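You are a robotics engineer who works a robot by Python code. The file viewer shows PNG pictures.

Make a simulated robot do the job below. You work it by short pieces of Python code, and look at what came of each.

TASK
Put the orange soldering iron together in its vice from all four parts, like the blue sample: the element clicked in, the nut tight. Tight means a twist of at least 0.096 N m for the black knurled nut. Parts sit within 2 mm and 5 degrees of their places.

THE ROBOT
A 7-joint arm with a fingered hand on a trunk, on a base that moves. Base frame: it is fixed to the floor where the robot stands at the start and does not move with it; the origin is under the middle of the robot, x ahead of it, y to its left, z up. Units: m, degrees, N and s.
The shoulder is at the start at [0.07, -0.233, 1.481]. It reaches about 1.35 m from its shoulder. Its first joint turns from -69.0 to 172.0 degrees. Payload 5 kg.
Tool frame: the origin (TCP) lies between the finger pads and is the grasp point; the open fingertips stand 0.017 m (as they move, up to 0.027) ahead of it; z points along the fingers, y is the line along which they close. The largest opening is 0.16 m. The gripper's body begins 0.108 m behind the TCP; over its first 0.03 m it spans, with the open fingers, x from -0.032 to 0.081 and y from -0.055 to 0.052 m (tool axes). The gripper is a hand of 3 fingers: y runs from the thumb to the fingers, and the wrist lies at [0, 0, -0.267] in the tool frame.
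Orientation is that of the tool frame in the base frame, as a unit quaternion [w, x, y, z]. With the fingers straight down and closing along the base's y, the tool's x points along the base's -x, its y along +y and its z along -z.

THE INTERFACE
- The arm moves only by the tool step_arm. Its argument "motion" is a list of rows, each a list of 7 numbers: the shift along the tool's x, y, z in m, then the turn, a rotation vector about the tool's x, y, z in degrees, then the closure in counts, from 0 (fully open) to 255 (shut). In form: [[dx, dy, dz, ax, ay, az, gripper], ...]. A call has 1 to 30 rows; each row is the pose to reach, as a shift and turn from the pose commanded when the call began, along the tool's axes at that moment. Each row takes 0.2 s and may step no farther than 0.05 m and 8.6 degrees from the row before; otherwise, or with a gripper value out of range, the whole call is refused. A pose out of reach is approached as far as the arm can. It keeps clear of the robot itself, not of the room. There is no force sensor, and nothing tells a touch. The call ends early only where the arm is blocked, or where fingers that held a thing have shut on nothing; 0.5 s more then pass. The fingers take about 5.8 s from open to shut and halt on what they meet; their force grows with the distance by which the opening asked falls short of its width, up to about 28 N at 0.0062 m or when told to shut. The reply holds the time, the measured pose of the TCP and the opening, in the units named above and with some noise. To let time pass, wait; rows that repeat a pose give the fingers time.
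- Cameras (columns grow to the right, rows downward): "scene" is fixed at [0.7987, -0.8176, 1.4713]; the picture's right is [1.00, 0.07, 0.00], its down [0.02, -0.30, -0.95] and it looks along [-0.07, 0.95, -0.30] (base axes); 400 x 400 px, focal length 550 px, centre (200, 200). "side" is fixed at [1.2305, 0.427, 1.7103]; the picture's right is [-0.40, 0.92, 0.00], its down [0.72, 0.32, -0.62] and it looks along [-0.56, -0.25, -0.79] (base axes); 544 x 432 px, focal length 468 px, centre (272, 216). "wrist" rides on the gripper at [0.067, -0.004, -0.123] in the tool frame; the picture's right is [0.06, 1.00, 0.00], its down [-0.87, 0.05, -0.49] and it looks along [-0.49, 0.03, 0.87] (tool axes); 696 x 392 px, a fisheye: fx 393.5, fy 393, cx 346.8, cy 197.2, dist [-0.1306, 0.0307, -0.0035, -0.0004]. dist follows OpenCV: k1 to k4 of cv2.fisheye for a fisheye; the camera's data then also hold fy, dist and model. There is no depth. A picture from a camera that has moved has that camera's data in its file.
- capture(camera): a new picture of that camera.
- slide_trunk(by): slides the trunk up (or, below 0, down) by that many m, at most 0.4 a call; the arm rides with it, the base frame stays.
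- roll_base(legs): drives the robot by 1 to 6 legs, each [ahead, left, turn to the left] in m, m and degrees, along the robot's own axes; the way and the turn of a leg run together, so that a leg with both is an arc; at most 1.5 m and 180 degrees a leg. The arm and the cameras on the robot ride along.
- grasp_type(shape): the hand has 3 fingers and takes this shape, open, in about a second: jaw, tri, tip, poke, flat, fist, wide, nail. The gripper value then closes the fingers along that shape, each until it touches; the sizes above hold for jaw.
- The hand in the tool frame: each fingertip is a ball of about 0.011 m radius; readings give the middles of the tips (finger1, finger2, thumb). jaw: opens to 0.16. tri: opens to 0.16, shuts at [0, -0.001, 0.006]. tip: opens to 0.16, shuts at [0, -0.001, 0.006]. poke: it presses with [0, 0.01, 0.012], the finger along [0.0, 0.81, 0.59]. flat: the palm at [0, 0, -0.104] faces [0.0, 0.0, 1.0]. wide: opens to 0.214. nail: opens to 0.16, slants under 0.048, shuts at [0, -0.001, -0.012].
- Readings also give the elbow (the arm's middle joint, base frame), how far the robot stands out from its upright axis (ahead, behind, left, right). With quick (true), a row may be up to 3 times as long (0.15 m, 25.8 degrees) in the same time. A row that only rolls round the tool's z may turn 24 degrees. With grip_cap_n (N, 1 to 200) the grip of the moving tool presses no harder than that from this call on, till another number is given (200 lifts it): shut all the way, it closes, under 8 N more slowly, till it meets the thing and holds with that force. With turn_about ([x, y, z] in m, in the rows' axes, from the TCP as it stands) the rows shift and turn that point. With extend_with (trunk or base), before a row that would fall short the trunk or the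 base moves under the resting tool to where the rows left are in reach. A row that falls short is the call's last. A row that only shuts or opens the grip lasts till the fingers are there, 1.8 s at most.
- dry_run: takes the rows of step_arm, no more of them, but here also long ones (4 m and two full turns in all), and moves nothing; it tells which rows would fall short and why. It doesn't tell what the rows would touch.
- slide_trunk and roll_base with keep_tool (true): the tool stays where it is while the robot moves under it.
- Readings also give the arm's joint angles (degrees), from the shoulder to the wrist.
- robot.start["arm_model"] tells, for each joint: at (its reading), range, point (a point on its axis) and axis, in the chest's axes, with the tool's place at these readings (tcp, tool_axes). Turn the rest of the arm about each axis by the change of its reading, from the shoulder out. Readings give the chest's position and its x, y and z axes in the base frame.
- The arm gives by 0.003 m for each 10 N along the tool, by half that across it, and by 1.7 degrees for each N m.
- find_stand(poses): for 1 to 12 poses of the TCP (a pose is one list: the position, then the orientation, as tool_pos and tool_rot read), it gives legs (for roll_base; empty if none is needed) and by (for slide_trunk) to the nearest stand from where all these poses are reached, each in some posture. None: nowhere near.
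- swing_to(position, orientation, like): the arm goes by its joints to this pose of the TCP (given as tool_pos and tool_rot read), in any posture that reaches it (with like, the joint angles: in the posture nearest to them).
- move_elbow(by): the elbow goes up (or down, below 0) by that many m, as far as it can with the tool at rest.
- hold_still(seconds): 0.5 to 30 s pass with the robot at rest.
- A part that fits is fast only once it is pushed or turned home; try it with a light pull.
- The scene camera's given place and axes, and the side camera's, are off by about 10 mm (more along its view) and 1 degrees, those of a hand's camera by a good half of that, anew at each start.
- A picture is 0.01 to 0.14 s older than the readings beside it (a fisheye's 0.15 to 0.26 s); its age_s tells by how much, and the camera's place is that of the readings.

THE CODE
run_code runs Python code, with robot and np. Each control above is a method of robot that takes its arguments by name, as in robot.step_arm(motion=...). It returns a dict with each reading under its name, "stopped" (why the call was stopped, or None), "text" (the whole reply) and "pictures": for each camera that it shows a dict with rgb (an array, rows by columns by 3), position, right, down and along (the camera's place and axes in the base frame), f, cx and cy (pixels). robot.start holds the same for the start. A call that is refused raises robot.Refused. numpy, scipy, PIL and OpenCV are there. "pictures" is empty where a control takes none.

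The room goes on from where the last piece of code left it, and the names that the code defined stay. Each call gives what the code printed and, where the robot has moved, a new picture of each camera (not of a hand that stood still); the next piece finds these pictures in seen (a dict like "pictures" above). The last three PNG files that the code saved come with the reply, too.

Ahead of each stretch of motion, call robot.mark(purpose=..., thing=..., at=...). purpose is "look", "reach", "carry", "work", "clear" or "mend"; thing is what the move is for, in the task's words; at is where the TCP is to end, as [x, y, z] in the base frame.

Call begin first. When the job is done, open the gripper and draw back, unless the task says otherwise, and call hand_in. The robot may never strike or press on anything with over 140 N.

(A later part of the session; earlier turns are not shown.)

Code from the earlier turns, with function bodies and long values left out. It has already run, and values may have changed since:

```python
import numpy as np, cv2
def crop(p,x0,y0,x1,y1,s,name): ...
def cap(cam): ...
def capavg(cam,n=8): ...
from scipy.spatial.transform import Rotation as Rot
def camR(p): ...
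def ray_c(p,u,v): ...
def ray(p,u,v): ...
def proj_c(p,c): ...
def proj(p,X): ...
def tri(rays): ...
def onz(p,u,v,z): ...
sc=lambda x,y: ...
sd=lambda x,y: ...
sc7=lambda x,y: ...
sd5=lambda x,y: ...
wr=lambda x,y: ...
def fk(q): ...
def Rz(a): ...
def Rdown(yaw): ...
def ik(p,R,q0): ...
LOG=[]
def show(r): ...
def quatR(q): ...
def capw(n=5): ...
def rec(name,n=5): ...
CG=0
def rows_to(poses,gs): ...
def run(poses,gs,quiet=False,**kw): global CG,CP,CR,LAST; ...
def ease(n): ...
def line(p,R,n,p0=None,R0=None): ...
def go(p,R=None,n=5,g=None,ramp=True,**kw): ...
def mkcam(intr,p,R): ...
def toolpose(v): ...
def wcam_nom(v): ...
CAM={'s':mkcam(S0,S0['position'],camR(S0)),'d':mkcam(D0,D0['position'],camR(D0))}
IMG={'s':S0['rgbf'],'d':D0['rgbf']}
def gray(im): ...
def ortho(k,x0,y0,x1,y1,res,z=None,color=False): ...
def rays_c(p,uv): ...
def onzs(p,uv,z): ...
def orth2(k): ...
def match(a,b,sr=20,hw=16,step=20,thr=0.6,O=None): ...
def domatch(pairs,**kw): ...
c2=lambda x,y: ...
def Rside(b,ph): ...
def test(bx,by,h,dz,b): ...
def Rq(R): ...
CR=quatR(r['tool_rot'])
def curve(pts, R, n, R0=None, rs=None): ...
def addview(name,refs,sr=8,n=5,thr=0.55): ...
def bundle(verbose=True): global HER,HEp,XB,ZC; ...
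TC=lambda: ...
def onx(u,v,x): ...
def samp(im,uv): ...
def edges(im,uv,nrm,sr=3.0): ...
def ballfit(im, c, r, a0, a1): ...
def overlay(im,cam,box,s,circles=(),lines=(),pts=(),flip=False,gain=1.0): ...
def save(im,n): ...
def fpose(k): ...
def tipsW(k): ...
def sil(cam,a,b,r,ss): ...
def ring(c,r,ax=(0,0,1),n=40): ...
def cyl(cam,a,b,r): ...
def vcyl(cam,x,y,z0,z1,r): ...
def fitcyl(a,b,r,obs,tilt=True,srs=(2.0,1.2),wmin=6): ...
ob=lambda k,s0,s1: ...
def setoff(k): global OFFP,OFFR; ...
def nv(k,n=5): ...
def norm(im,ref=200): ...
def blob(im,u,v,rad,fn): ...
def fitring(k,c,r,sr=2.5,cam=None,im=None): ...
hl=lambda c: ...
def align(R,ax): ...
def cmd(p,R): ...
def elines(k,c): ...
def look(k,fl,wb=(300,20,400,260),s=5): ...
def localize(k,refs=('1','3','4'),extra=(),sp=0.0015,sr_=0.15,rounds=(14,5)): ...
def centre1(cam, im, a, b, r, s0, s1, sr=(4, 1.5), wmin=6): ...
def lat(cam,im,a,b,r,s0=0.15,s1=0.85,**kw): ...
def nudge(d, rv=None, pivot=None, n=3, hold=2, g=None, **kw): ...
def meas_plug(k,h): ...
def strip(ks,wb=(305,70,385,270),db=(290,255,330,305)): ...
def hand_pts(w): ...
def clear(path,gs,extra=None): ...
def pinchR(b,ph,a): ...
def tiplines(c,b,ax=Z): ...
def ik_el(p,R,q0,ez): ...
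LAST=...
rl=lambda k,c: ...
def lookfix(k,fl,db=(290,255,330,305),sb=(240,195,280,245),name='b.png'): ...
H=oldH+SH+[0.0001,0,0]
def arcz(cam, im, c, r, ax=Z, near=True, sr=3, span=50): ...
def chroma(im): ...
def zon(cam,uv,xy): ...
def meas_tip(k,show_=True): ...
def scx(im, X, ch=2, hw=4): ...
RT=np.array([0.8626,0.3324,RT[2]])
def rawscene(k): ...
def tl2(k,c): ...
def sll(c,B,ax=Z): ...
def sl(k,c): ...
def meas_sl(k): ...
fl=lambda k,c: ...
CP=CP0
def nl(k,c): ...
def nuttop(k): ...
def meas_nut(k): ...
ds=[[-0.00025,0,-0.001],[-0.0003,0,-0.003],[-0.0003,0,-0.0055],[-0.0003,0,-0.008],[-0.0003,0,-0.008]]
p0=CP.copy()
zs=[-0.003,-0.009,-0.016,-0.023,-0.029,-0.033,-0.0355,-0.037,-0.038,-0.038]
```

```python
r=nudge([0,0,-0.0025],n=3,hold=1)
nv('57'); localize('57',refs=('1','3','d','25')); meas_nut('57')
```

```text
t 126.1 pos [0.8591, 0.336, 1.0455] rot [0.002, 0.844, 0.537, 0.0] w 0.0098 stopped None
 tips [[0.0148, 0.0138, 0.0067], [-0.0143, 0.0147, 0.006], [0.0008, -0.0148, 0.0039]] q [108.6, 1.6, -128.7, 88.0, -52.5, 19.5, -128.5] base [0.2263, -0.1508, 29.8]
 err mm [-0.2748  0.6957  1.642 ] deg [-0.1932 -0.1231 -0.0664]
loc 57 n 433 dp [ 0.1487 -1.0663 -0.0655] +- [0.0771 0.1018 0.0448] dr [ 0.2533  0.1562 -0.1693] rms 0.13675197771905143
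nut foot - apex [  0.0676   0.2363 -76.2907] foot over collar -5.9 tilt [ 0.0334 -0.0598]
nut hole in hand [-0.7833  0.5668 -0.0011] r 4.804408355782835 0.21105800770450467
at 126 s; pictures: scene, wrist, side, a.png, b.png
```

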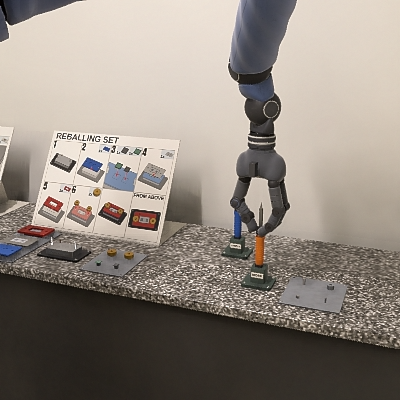

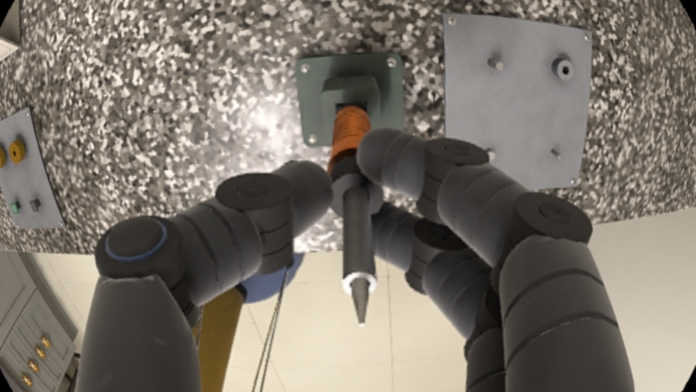

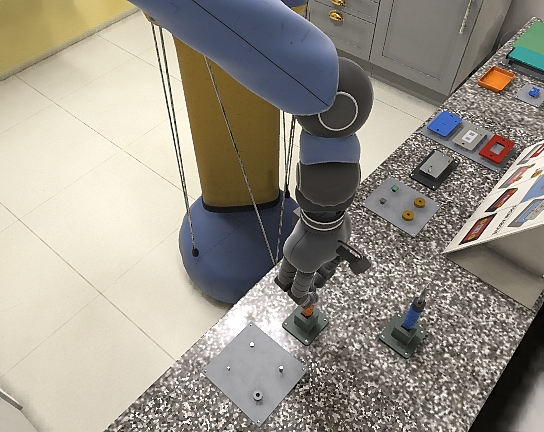

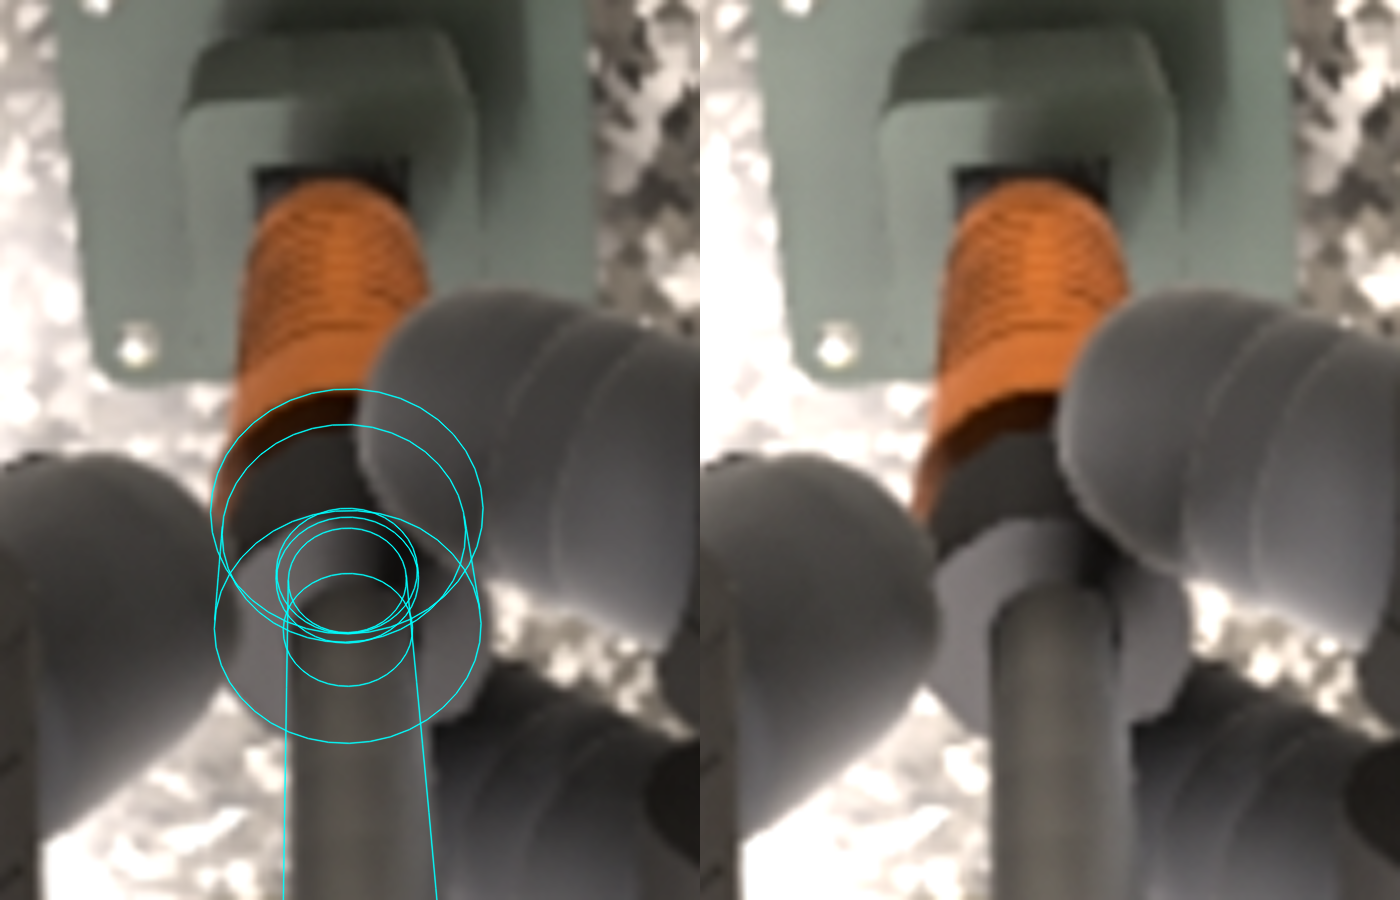

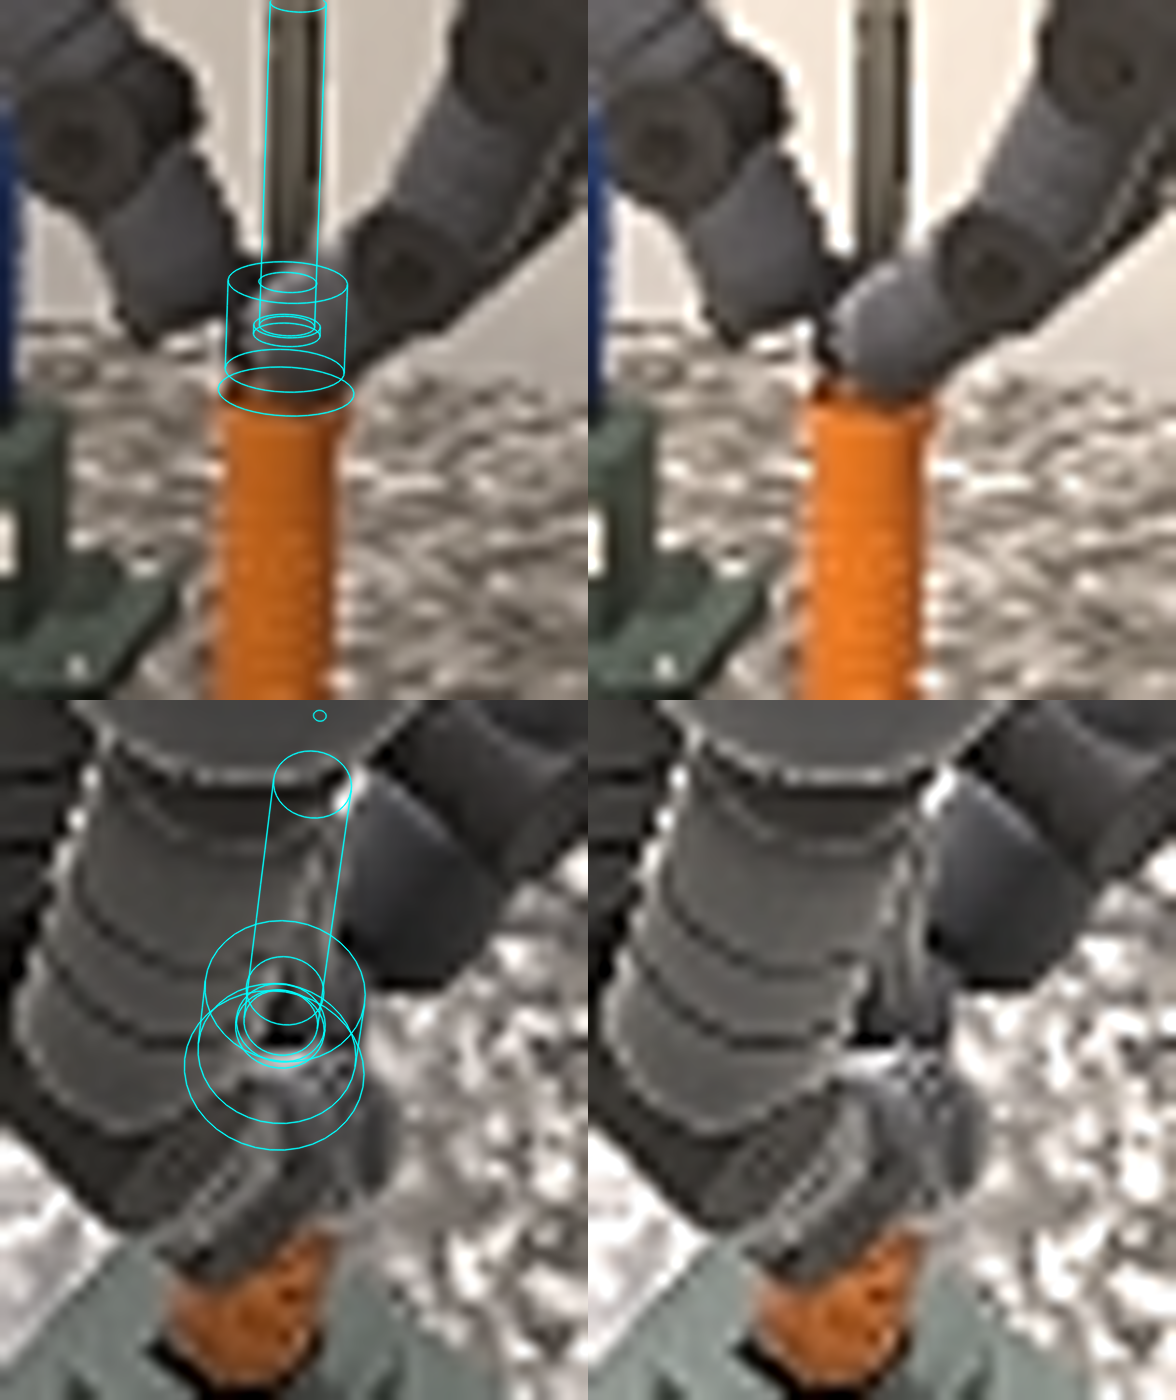

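```python
def twist(angs,gs=None,pv=(0.0003,0.004,0.0),dz=None,quiet=False,**kw):
    # angs: cumulative turn about tool z (deg) per row, round the point pv of the tool; dz cumulative shift along tool z
    global CP,CR,CG,LAST
    n=len(angs); gs=[CG]*n if gs is None else gs; dz=[0]*n if dz is None else dz; pv=np.array(pv,float)
    rows=[[0.0,0.0,float(z),0.0,0.0,float(a),float(g)] for a,g,z in zip(angs,gs,dz)]
    r=robot.step_arm(motion=rows,turn_about=[float(x) for x in pv],**kw)
    LAST=r; LOG.append({k:v for k,v in r.items() if k!='pictures'})
    R=CR@Rot.from_rotvec([0,0,np.radians(angs[-1])]).as_matrix()
    CP=CP+CR@(pv+np.array([0,0,dz[-1]]))-R@pv; CR=R; CG=gs[-1]
    if r['stopped']: print('STOPPED',r['text'])
    if not quiet:
        show(r); print(' err mm',(np.array(r['tool_pos'])-CP)*1000,'deg',np.degrees(Rot.from_matrix(quatR(r['tool_rot'])@CR.T).as_rotvec()))
    return r
robot.mark(purpose='work',thing='black knurled nut',at=[0.863,0.333,1.044])
r=twist([6,18,34,52,70,88,104,115,120])
nv('58'); localize('58',refs=('1','3','d','25')); meas_nut('58')
```

```text
t 128.4 pos [0.8646, 0.3368, 1.0452] rot [0.001, 0.887, -0.462, -0.002] w 0.0084 stopped None
 tips [[0.0148, 0.0138, 0.0067], [-0.0154, 0.0153, 0.0069], [0.0001, -0.0164, 0.0045]] q [98.1, 7.3, -111.7, 84.6, -70.0, 9.8, -17.7] base [0.2263, -0.1508, 29.8]
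 err mm [-1.6314  0.3742  1.342 ] deg [ 0.0042  0.2562 -0.0261]
loc 58 n 617 dp [ 1.0892 -1.3092  0.6322] +- [0.0621 0.0636 0.0824] dr [ 0.14   -0.2862  0.3101] rms 0.14938331475278577
nut foot - apex [ -0.9043   1.118  -75.8954] foot over collar -5.5 tilt [-0.0296 -0.1436]
nut hole in hand [-0.3713  0.1984  0.0003] r 4.592531231955926 0.2530754798385404
at 128 s; pictures: scene, wrist, side, a.png, b.png
```

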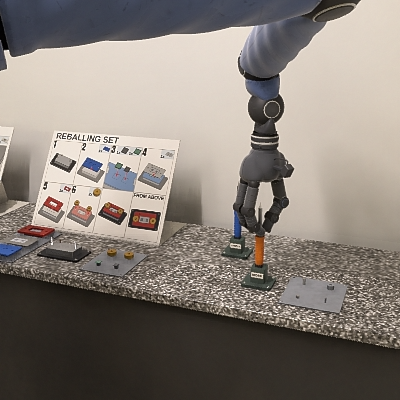

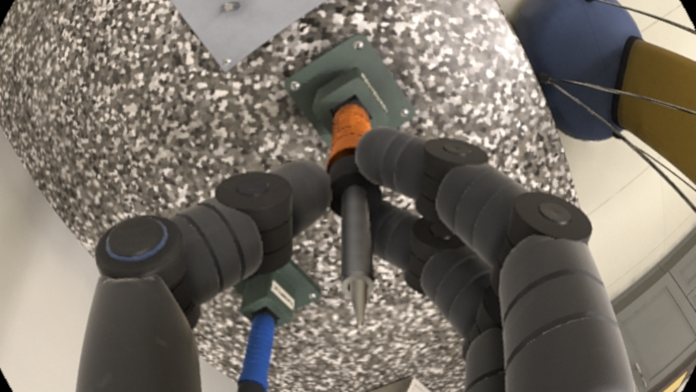

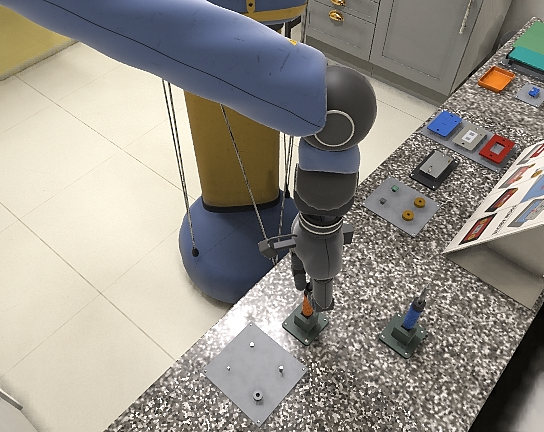

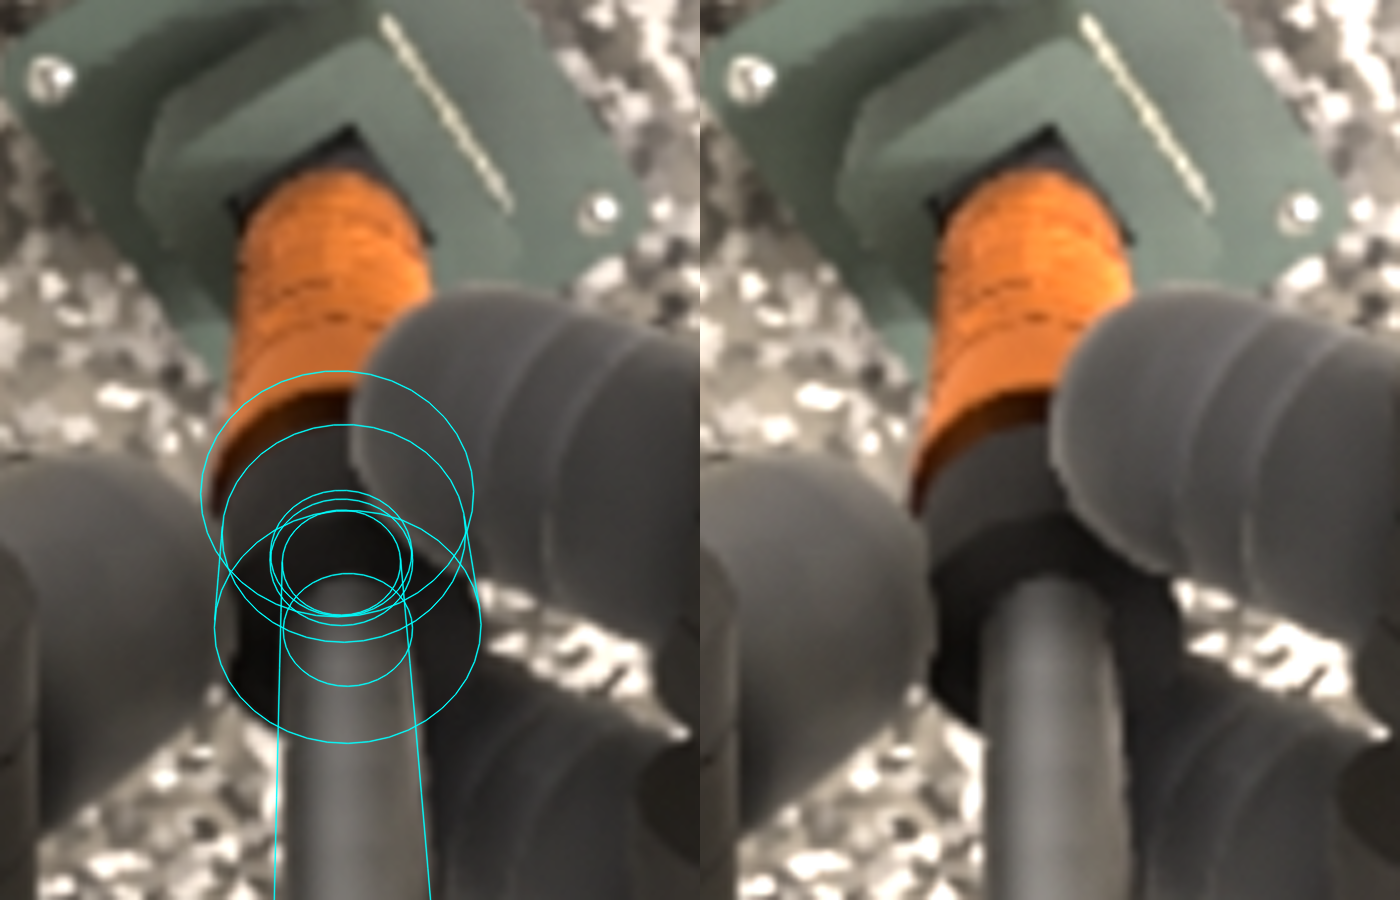

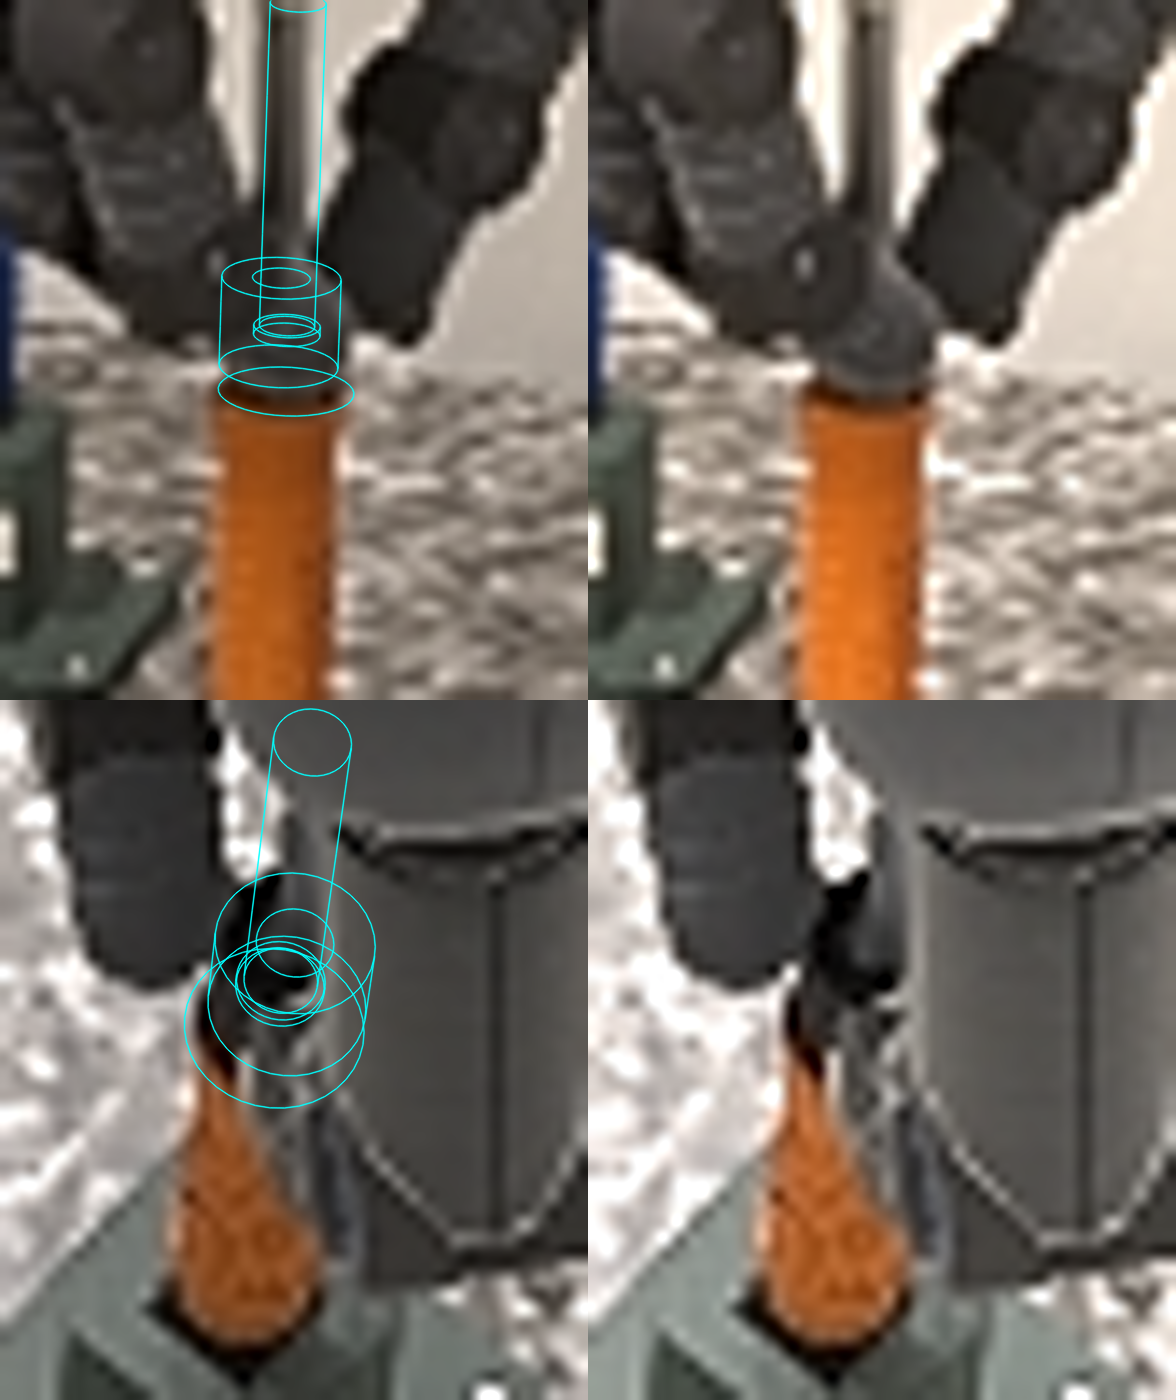

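```python
def twist(angs,gs=None,pv=(0.0003,0.004,0.0),d=(0,0,0),fr=None,quiet=False,**kw):
    # angs: cumulative turn about tool z (deg) per row, round the tool point pv, which is shifted by d (base axes) on the way
    global CP,CR,CG,LAST
    n=len(angs); gs=[CG]*n if gs is None else gs; pv=np.array(pv,float); d=np.array(d,float)
    fr=[a/angs[-1] for a in angs] if fr is None else fr
    rows=[[float(x) for x in CR.T@d*f]+[0.0,0.0,float(a),float(g)] for a,g,f in zip(angs,gs,fr)]
    r=robot.step_arm(motion=rows,turn_about=[float(x) for x in pv],**kw)
    LAST=r; LOG.append({k:v for k,v in r.items() if k!='pictures'})
    R=CR@Rot.from_rotvec([0,0,np.radians(angs[-1])]).as_matrix()
    CP=CP+CR@pv+d*fr[-1]-R@pv; CR=R; CG=gs[-1]
    if r['stopped']: print('STOPPED',r['text'])
    if not quiet:
        show(r); print(' err mm',(np.array(r['tool_pos'])-CP)*1000,'deg',np.degrees(Rot.from_matrix(quatR(r['tool_rot'])@CR.T).as_rotvec()))
    return r
print(LAST['text'])
r=twist([6,18,36,55,74,93,112,130,145,155,160],d=(0.001,-0.0005,-0.0008))
nv('59'); localize('59',refs=('1','3','d','25')); meas_nut('59')
```

```text
time_s: 128.4
tool_pos: [0.8646, 0.3368, 1.0452]
tool_rot: [0.001, 0.887, -0.462, -0.002]
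width: 0.0084
shape: tip
fingertips: [[0.0148, 0.0138, 0.0067], [-0.0154, 0.0153, 0.0069], [0.0001, -0.0164, 0.0045]]
joint angles: [98.1, 7.3, -111.7, 84.6, -70.0, 9.8, -17.7]
elbow: [0.9015, -0.069, 1.546]
joints allow a turn about the tool's z of: [190.0, -170.0]
trunk travel left (down, up): [-0.87, 0.07]
robot x, y, heading: [0.2263, -0.1508, 29.8]
stands out: [0.871, 0.28, 0.28, 0.361]
chest position: [0.2316, -0.1464, 1.4786]
chest axes: [[0.8675, 0.4974, -0.0052], [-0.4974, 0.8675, 0.0016], [0.0053, 0.0012, 1.0]]
t 131.1 pos [0.8596, 0.3302, 1.0448] rot [-0.002, 0.299, 0.954, 0.001] w 0.0081 stopped None
 tips [[0.0148, 0.0138, 0.0067], [-0.0151, 0.0145, 0.0057], [0.0001, -0.0164, 0.0045]] q [97.3, 8.2, -110.3, 85.7, -71.2, 8.4, 142.4] base [0.2263, -0.1508, 29.8]
 err mm [-2.4783  0.2629  1.742 ] deg [0.1782 0.1842 0.1962]
loc 59 n 526 dp [ 1.009  -0.0618 -0.3278] +- [0.0537 0.0687 0.0931] dr [-0.1398  0.0298  0.057 ] rms 0.11300107329321459
nut foot - apex [  0.6238   0.9477 -77.257 ] foot over collar -6.9 tilt [ 0.2144 -0.038 ]
nut hole in hand [-0.434   0.2725 -0.0019] r 4.372693875780169 0.2556131692152678
at 131 s; pictures: scene, wrist, side, a.png, b.png
```

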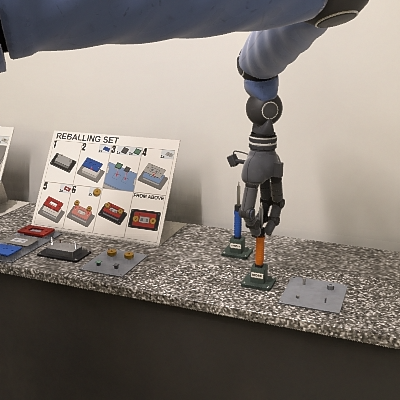

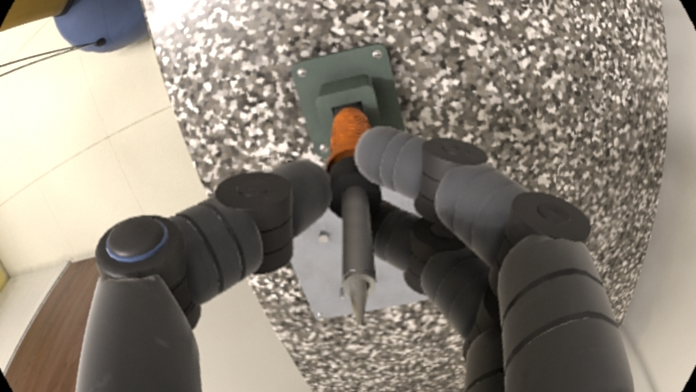

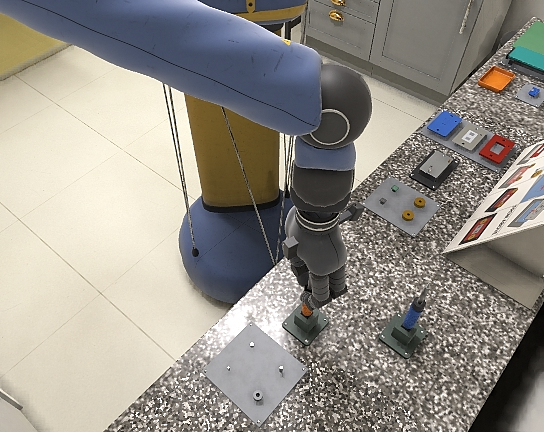

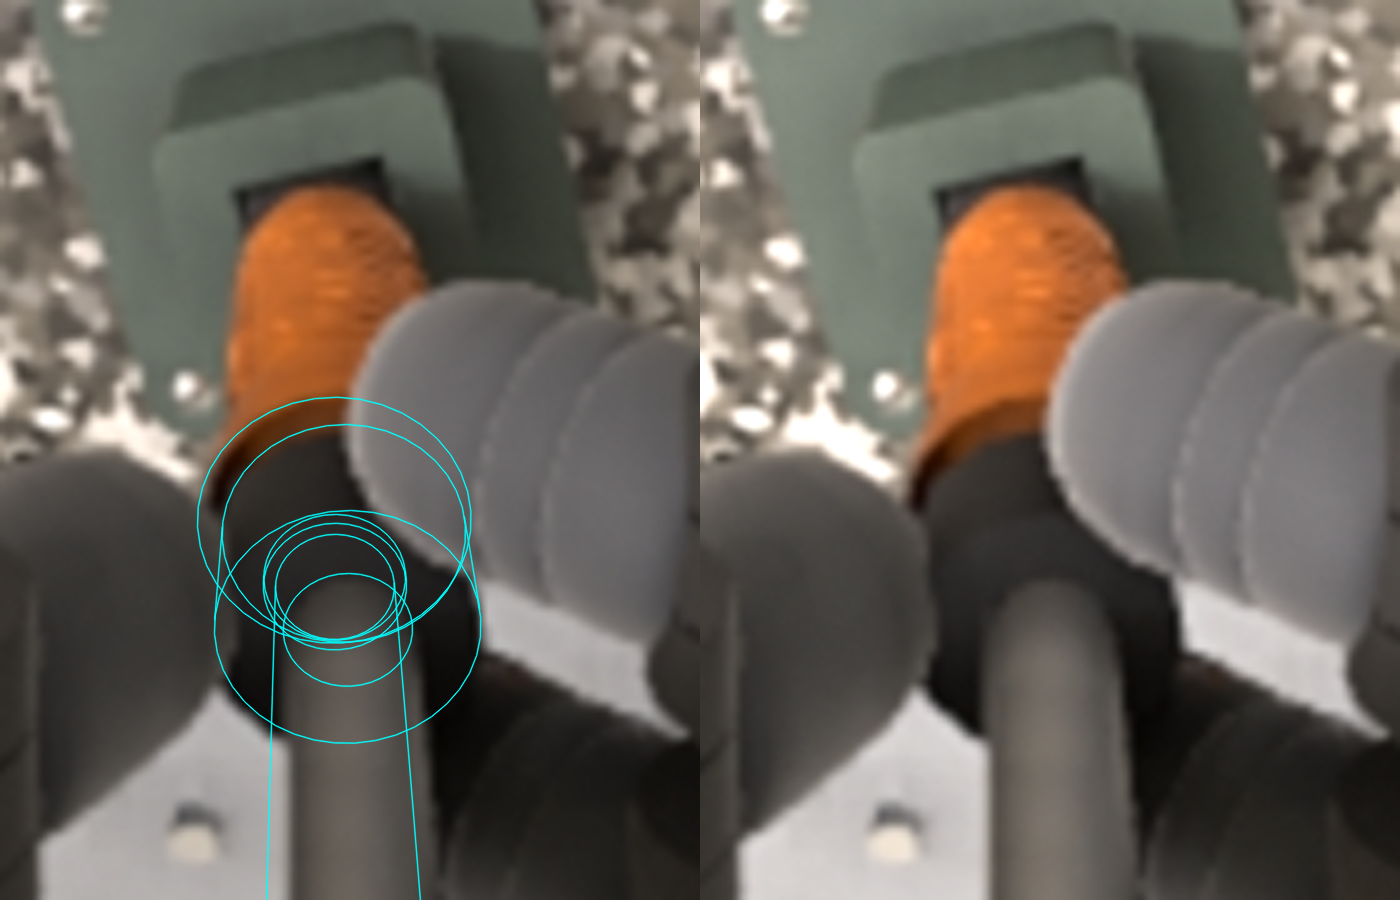

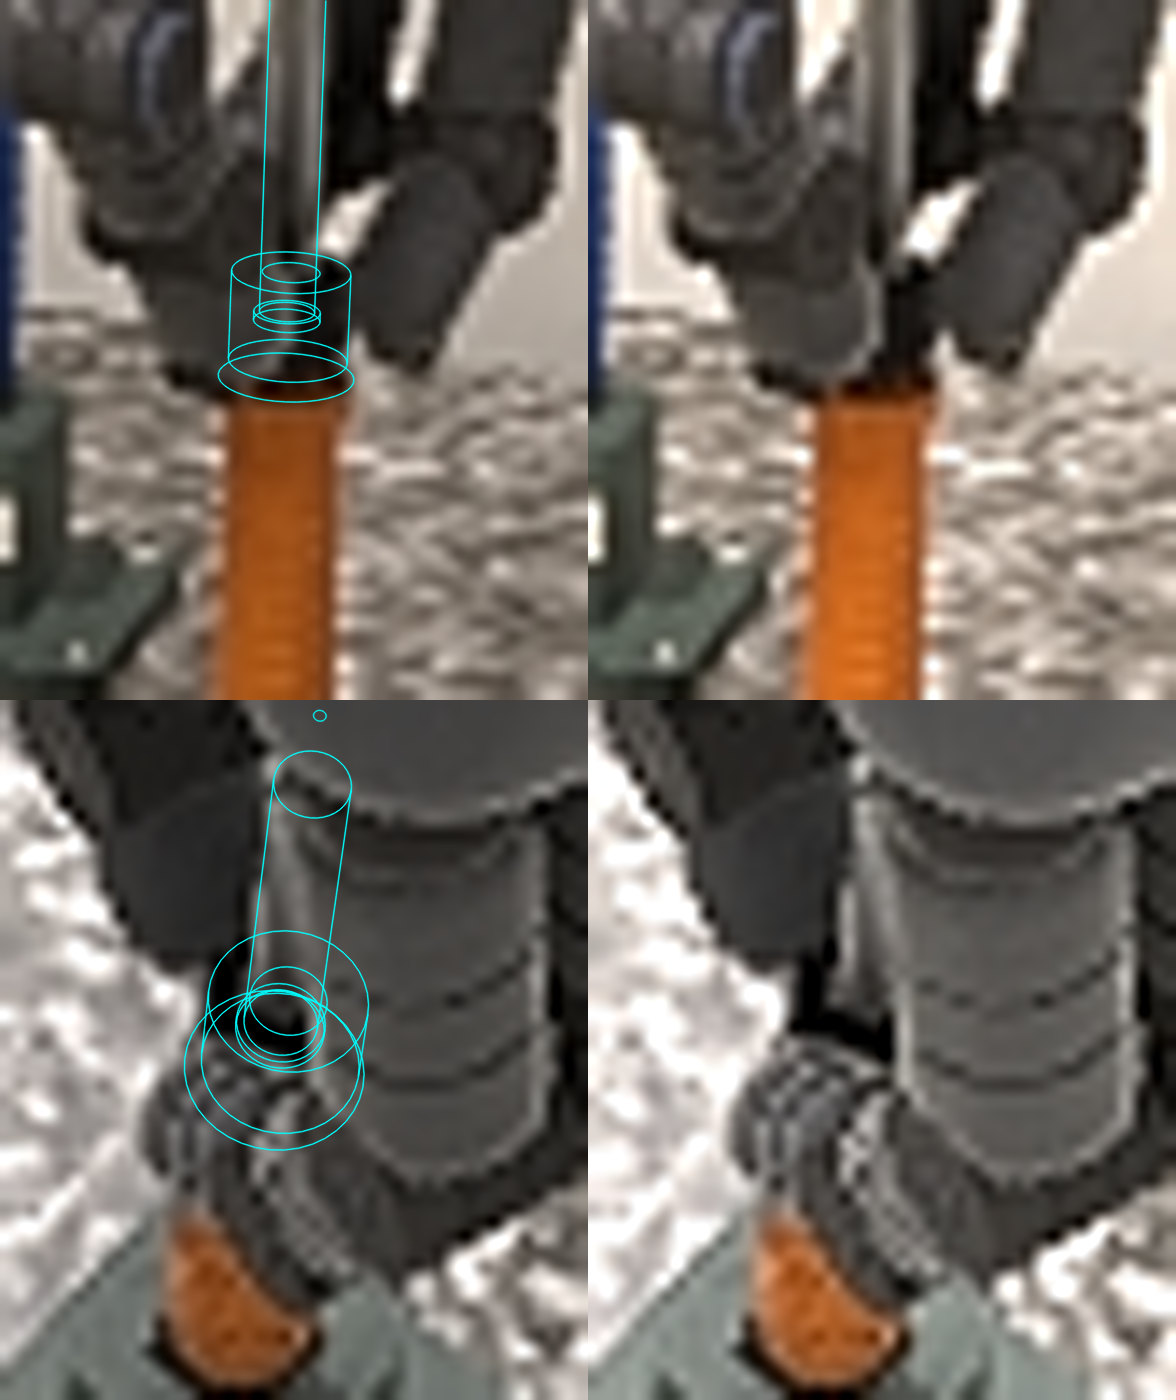

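```python
from scipy.ndimage import map_coordinates
import matplotlib
def strip(keys,box=(322,138,392,228),s=6,gain=2.0,gam=0.7):
    o=[]
    for k in keys:
        im=255*(np.clip(norm(IMG[k])*gain,0,255)/255)**gam
        o.append(overlay(im,CAM[k],box,s))
    return np.hstack(o)
save(strip(['56','57','58','59']),'a.png')
np.set_printoptions(linewidth=250)
for k in ['55','56','57','58','59']:
    im=norm(IMG[k]); Y=im@np.array([.299,.587,.114])
    print(k,'Y ',np.round(Y[143:160,349:353].mean(1)).astype(int))
    print(k,'RB',np.round((im[...,0]-im[...,2])[143:160,349:353].mean(1)).astype(int))
    print(k,'Y2',np.round(Y[168:192,350:355].mean(1)).astype(int))
```

```text
Traceback (most recent call last):
  File "code83", line 2, in <module>
    import matplotlib
ModuleNotFoundError: No module named 'matplotlib'
at 131 s; pictures: none, as the robot has not moved
```

```python
def strip(keys,box=(322,138,392,228),s=6,gain=2.0,gam=0.7):
    o=[]
    for k in keys:
        im=255*(np.clip(norm(IMG[k])*gain,0,255)/255)**gam
        o.append(overlay(im,CAM[k],box,s))
    return np.hstack(o)
save(strip(['56','57','58','59']),'a.png')
np.set_printoptions(linewidth=250)
def prof(k):
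    im=norm(IMG[k]); Y=im@np.array([.299,.587,.114])
    print(k,'Y ',np.round(Y[143:160,349:353].mean(1)).astype(int))
    print(k,'RB',np.round((im[...,0]-im[...,2])[143:160,349:353].mean(1)).astype(int))
    print(k,'Y2',np.round(Y[168:192,350:355].mean(1)).astype(int))
for k in ['55','56','57','58','59']: prof(k)
save(strip(['56','57','58','59'],box=(322,255,392,335),gain=1.0,gam=1),'b.png')
```

```text
55 Y  [90 64 30 19 21 20 20 20 20 21 23 29 36 38 37 37 37]
55 RB [103  81  57  38  34  32  31  31  30  28  24  17  11   7   5   5   5]
55 Y2 [33 34 39 46 52 56 57 57 57 56 56 57 57 57 57 56 50 45 45 47 48 51 52 54]
56 Y  [102 101  92  59  26  14  13  14  14  14  16  24  34  37  37  36  36]
56 RB [121 117 103  78  49  30  24  23  23  22  19  15  10   7   6   5   6]
56 Y2 [34 33 36 43 52 58 58 57 57 56 56 56 56 56 56 55 52 48 48 49 51 53 54 55]
57 Y  [104 104 103  99  82  46  19  16  18  18  18  18  20  28  36  37  37]
57 RB [122 124 122 113  93  67  40  31  28  28  28  26  22  15   9   6   5]
57 Y2 [34 33 33 32 33 41 56 63 62 62 61 60 60 60 60 61 61 59 54 49 46 45 47 49]
58 Y  [114 115 111  93  67  36  18  17  18  18  19  27  37  41  42  42  41]
58 RB [134 134 128 112  87  61  38  32  30  29  26  21  14   9   6   6   6]
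58 Y2 [35 35 35 34 30 26 22 21 21 21 21 21 21 21 21 21 25 34 49 59 61 63 65 67]
59 Y  [93 94 96 97 94 86 74 61 58 58 58 57 55 46 36 34 34]
59 RB [114 115 117 118 115 107  94  82  73  69  67  62  52  36  19   9   6]
59 Y2 [30 30 29 30 32 35 37 38 38 37 37 37 36 36 36 35 35 37 45 52 54 55 57 59]
at 131 s; pictures: a.png, b.png
```

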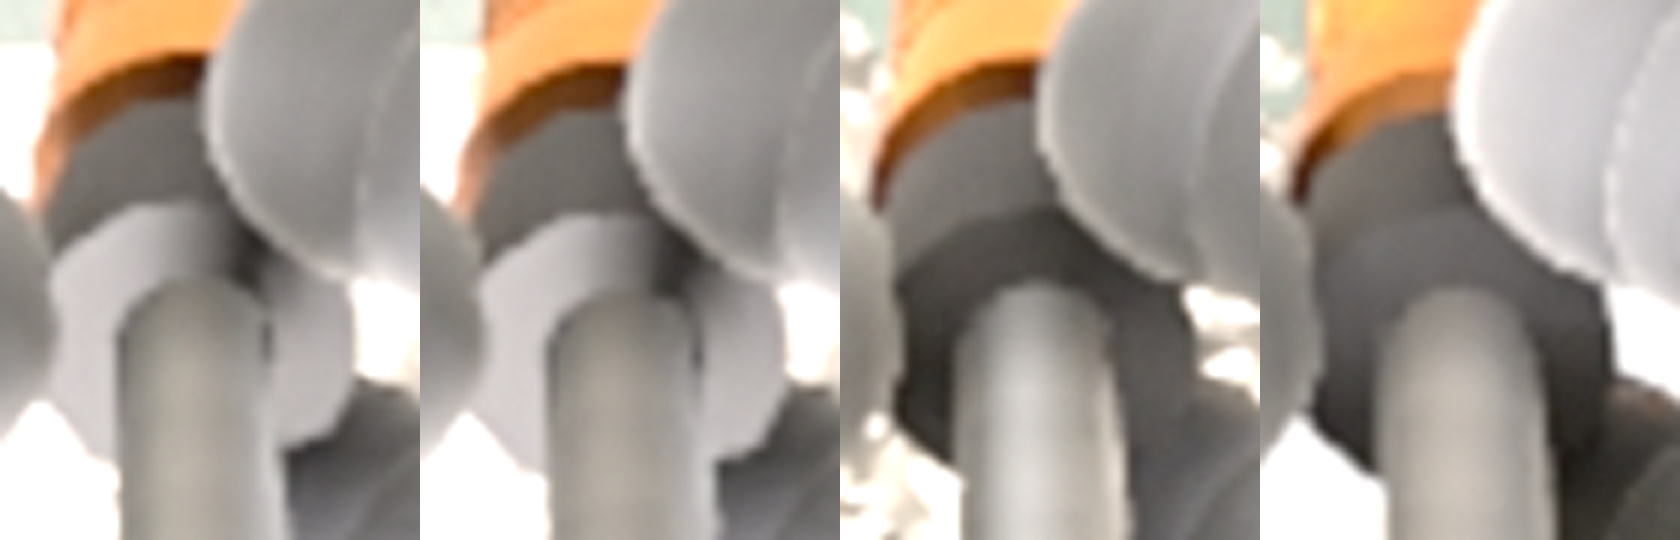

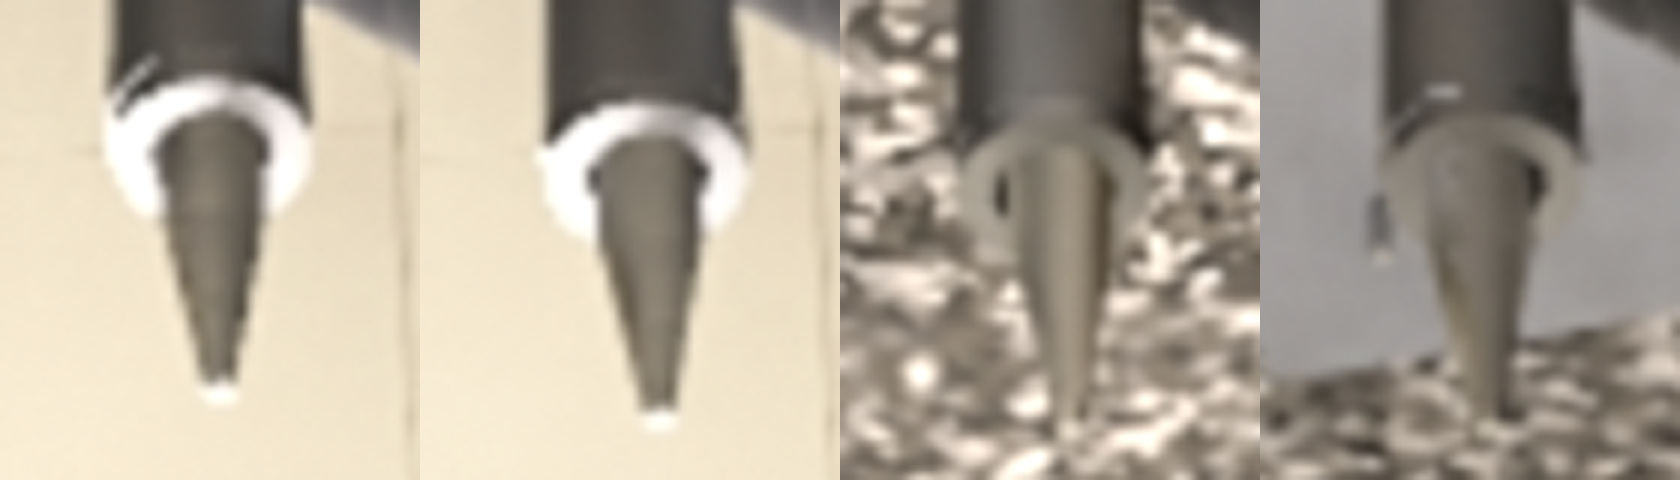

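```python
def nuth(k,vs,vf,vo,vh,vt):
    c=CAM[k]; p,R=fpose(k); ex=R[:,0].copy(); ex[2]=0; ex/=np.linalg.norm(ex)
    X=lambda u,v,z:onzs(c,np.array([[u,v]],float),z)[0]@ex
    a0=X(351,vs+.5,1.0232)-0.01085; a1=X(357,vt,1.0888)-0.0044
    ax=lambda z:a0+(a1-a0)*(z-1.0232)/(1.0888-1.0232)
    from scipy.optimize import brentq
    f=lambda u,v,r:brentq(lambda z:X(u,v+.5,z)-ax(z)-r,1.0,1.08)
    print(k,'foot %.4f top(outer) %.4f top(hole) %.4f'%(f(351,vf,0.0094),f(352.5,vo,0.0094),f(352.5,vh,0.0045)),'axis off',(a0-H@ex)*1000,(a1-RT@ex)*1000)
nuth('56',146.0,153.9,171.0,184.0,268.5)
nuth('57',147.6,156.0,173.4,186.2,272.7)
nuth('58',147.0,154.2,172.5,185.3,275)
nuth('59',148.9,156.0,172.3,185.8,274.2)
```

```text
56 foot 1.0277 top(outer) 1.0428 top(hole) 1.0431 axis off 0.26271961978519 0.796549464170182
57 foot 1.0281 top(outer) 1.0430 top(hole) 1.0431 axis off -0.21452280418465808 0.14769536503889125
58 foot 1.0268 top(outer) 1.0421 top(hole) 1.0423 axis off -1.4300946944253157 -2.4527585115164117
59 foot 1.0268 top(outer) 1.0411 top(hole) 1.0418 axis off -0.0020848168171827552 -0.1785163679089985
at 131 s; pictures: none, as the robot has not moved
```

```python
robot.mark(purpose='reach',thing='black knurled nut',at=[0.860,0.335,1.042])
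angs=[0,-10,-30,-53,-76,-99,-122,-145,-168,-191,-214,-237,-260,-280,-290,-290]
r=twist(angs,gs=[219]*len(angs),d=(0,-0.0003,-0.0012))
print(LAST['text'])
nv('60'); localize('60',refs=('1','3','d','25')); meas_nut('60'); prof('60')
```

```text
t 135.4 pos [0.8603, 0.334, 1.0431] rot [0.0, 0.793, 0.609, -0.002] w 0.0229 stopped None
 tips [[0.0146, 0.0214, 0.0063], [-0.0149, 0.0218, 0.0079], [-0.0003, -0.0228, 0.0051]] q [116.8, -6.4, -144.7, 90.2, -32.2, 26.3, -128.0] base [0.2262, -0.1508, 29.8]
 err mm [0.1145 0.1688 1.242 ] deg [-0.1395  0.1818  0.0463]
time_s: 135.4
tool_pos: [0.8603, 0.334, 1.0431]
tool_rot: [0.0, 0.793, 0.609, -0.002]
width: 0.0229
shape: tip
fingertips: [[0.0146, 0.0214, 0.0063], [-0.0149, 0.0218, 0.0079], [-0.0003, -0.0228, 0.0051]]
joint angles: [116.8, -6.4, -144.7, 90.2, -32.2, 26.3, -128.0]
elbow: [0.8, 0.0101, 1.7054]
joints allow a turn about the tool's z of: [320.0, -40.0]
trunk travel left (down, up): [-0.87, 0.07]
robot x, y, heading: [0.2262, -0.1508, 29.8]
stands out: [0.863, 0.28, 0.28, 0.312]
chest position: [0.2317, -0.1466, 1.4785]
chest axes: [[0.8674, 0.4975, -0.0054], [-0.4975, 0.8674, 0.0015], [0.0054, 0.0013, 1.0]]
loc 60 n 461 dp [-1.005   0.5175 -0.8467] +- [0.0743 0.0908 0.0453] dr [ 0.1412 -0.0868 -1.622 ] rms 0.13534882576579785
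nut foot - apex [  0.4007   0.3754 -79.4742] foot over collar -9.1 tilt [ 0.0968 -0.0056]
nut hole in hand [-0.1796  0.5861 -0.0009] r 4.684398612029728 0.1719490970314043
60 Y  [ 98  98  98 100 101 101  98  89  61  32  24  26  26  28  31  38  42]
60 RB [116 116 117 118 120 120 115 101  80  57  43  38  36  33  27  19  12]
60 Y2 [42 41 41 41 40 39 41 50 62 66 68 67 66 66 65 64 63 63 62 61 61 58 55 54]
at 135 s; pictures: scene, wrist, side, a.png, b.png
```

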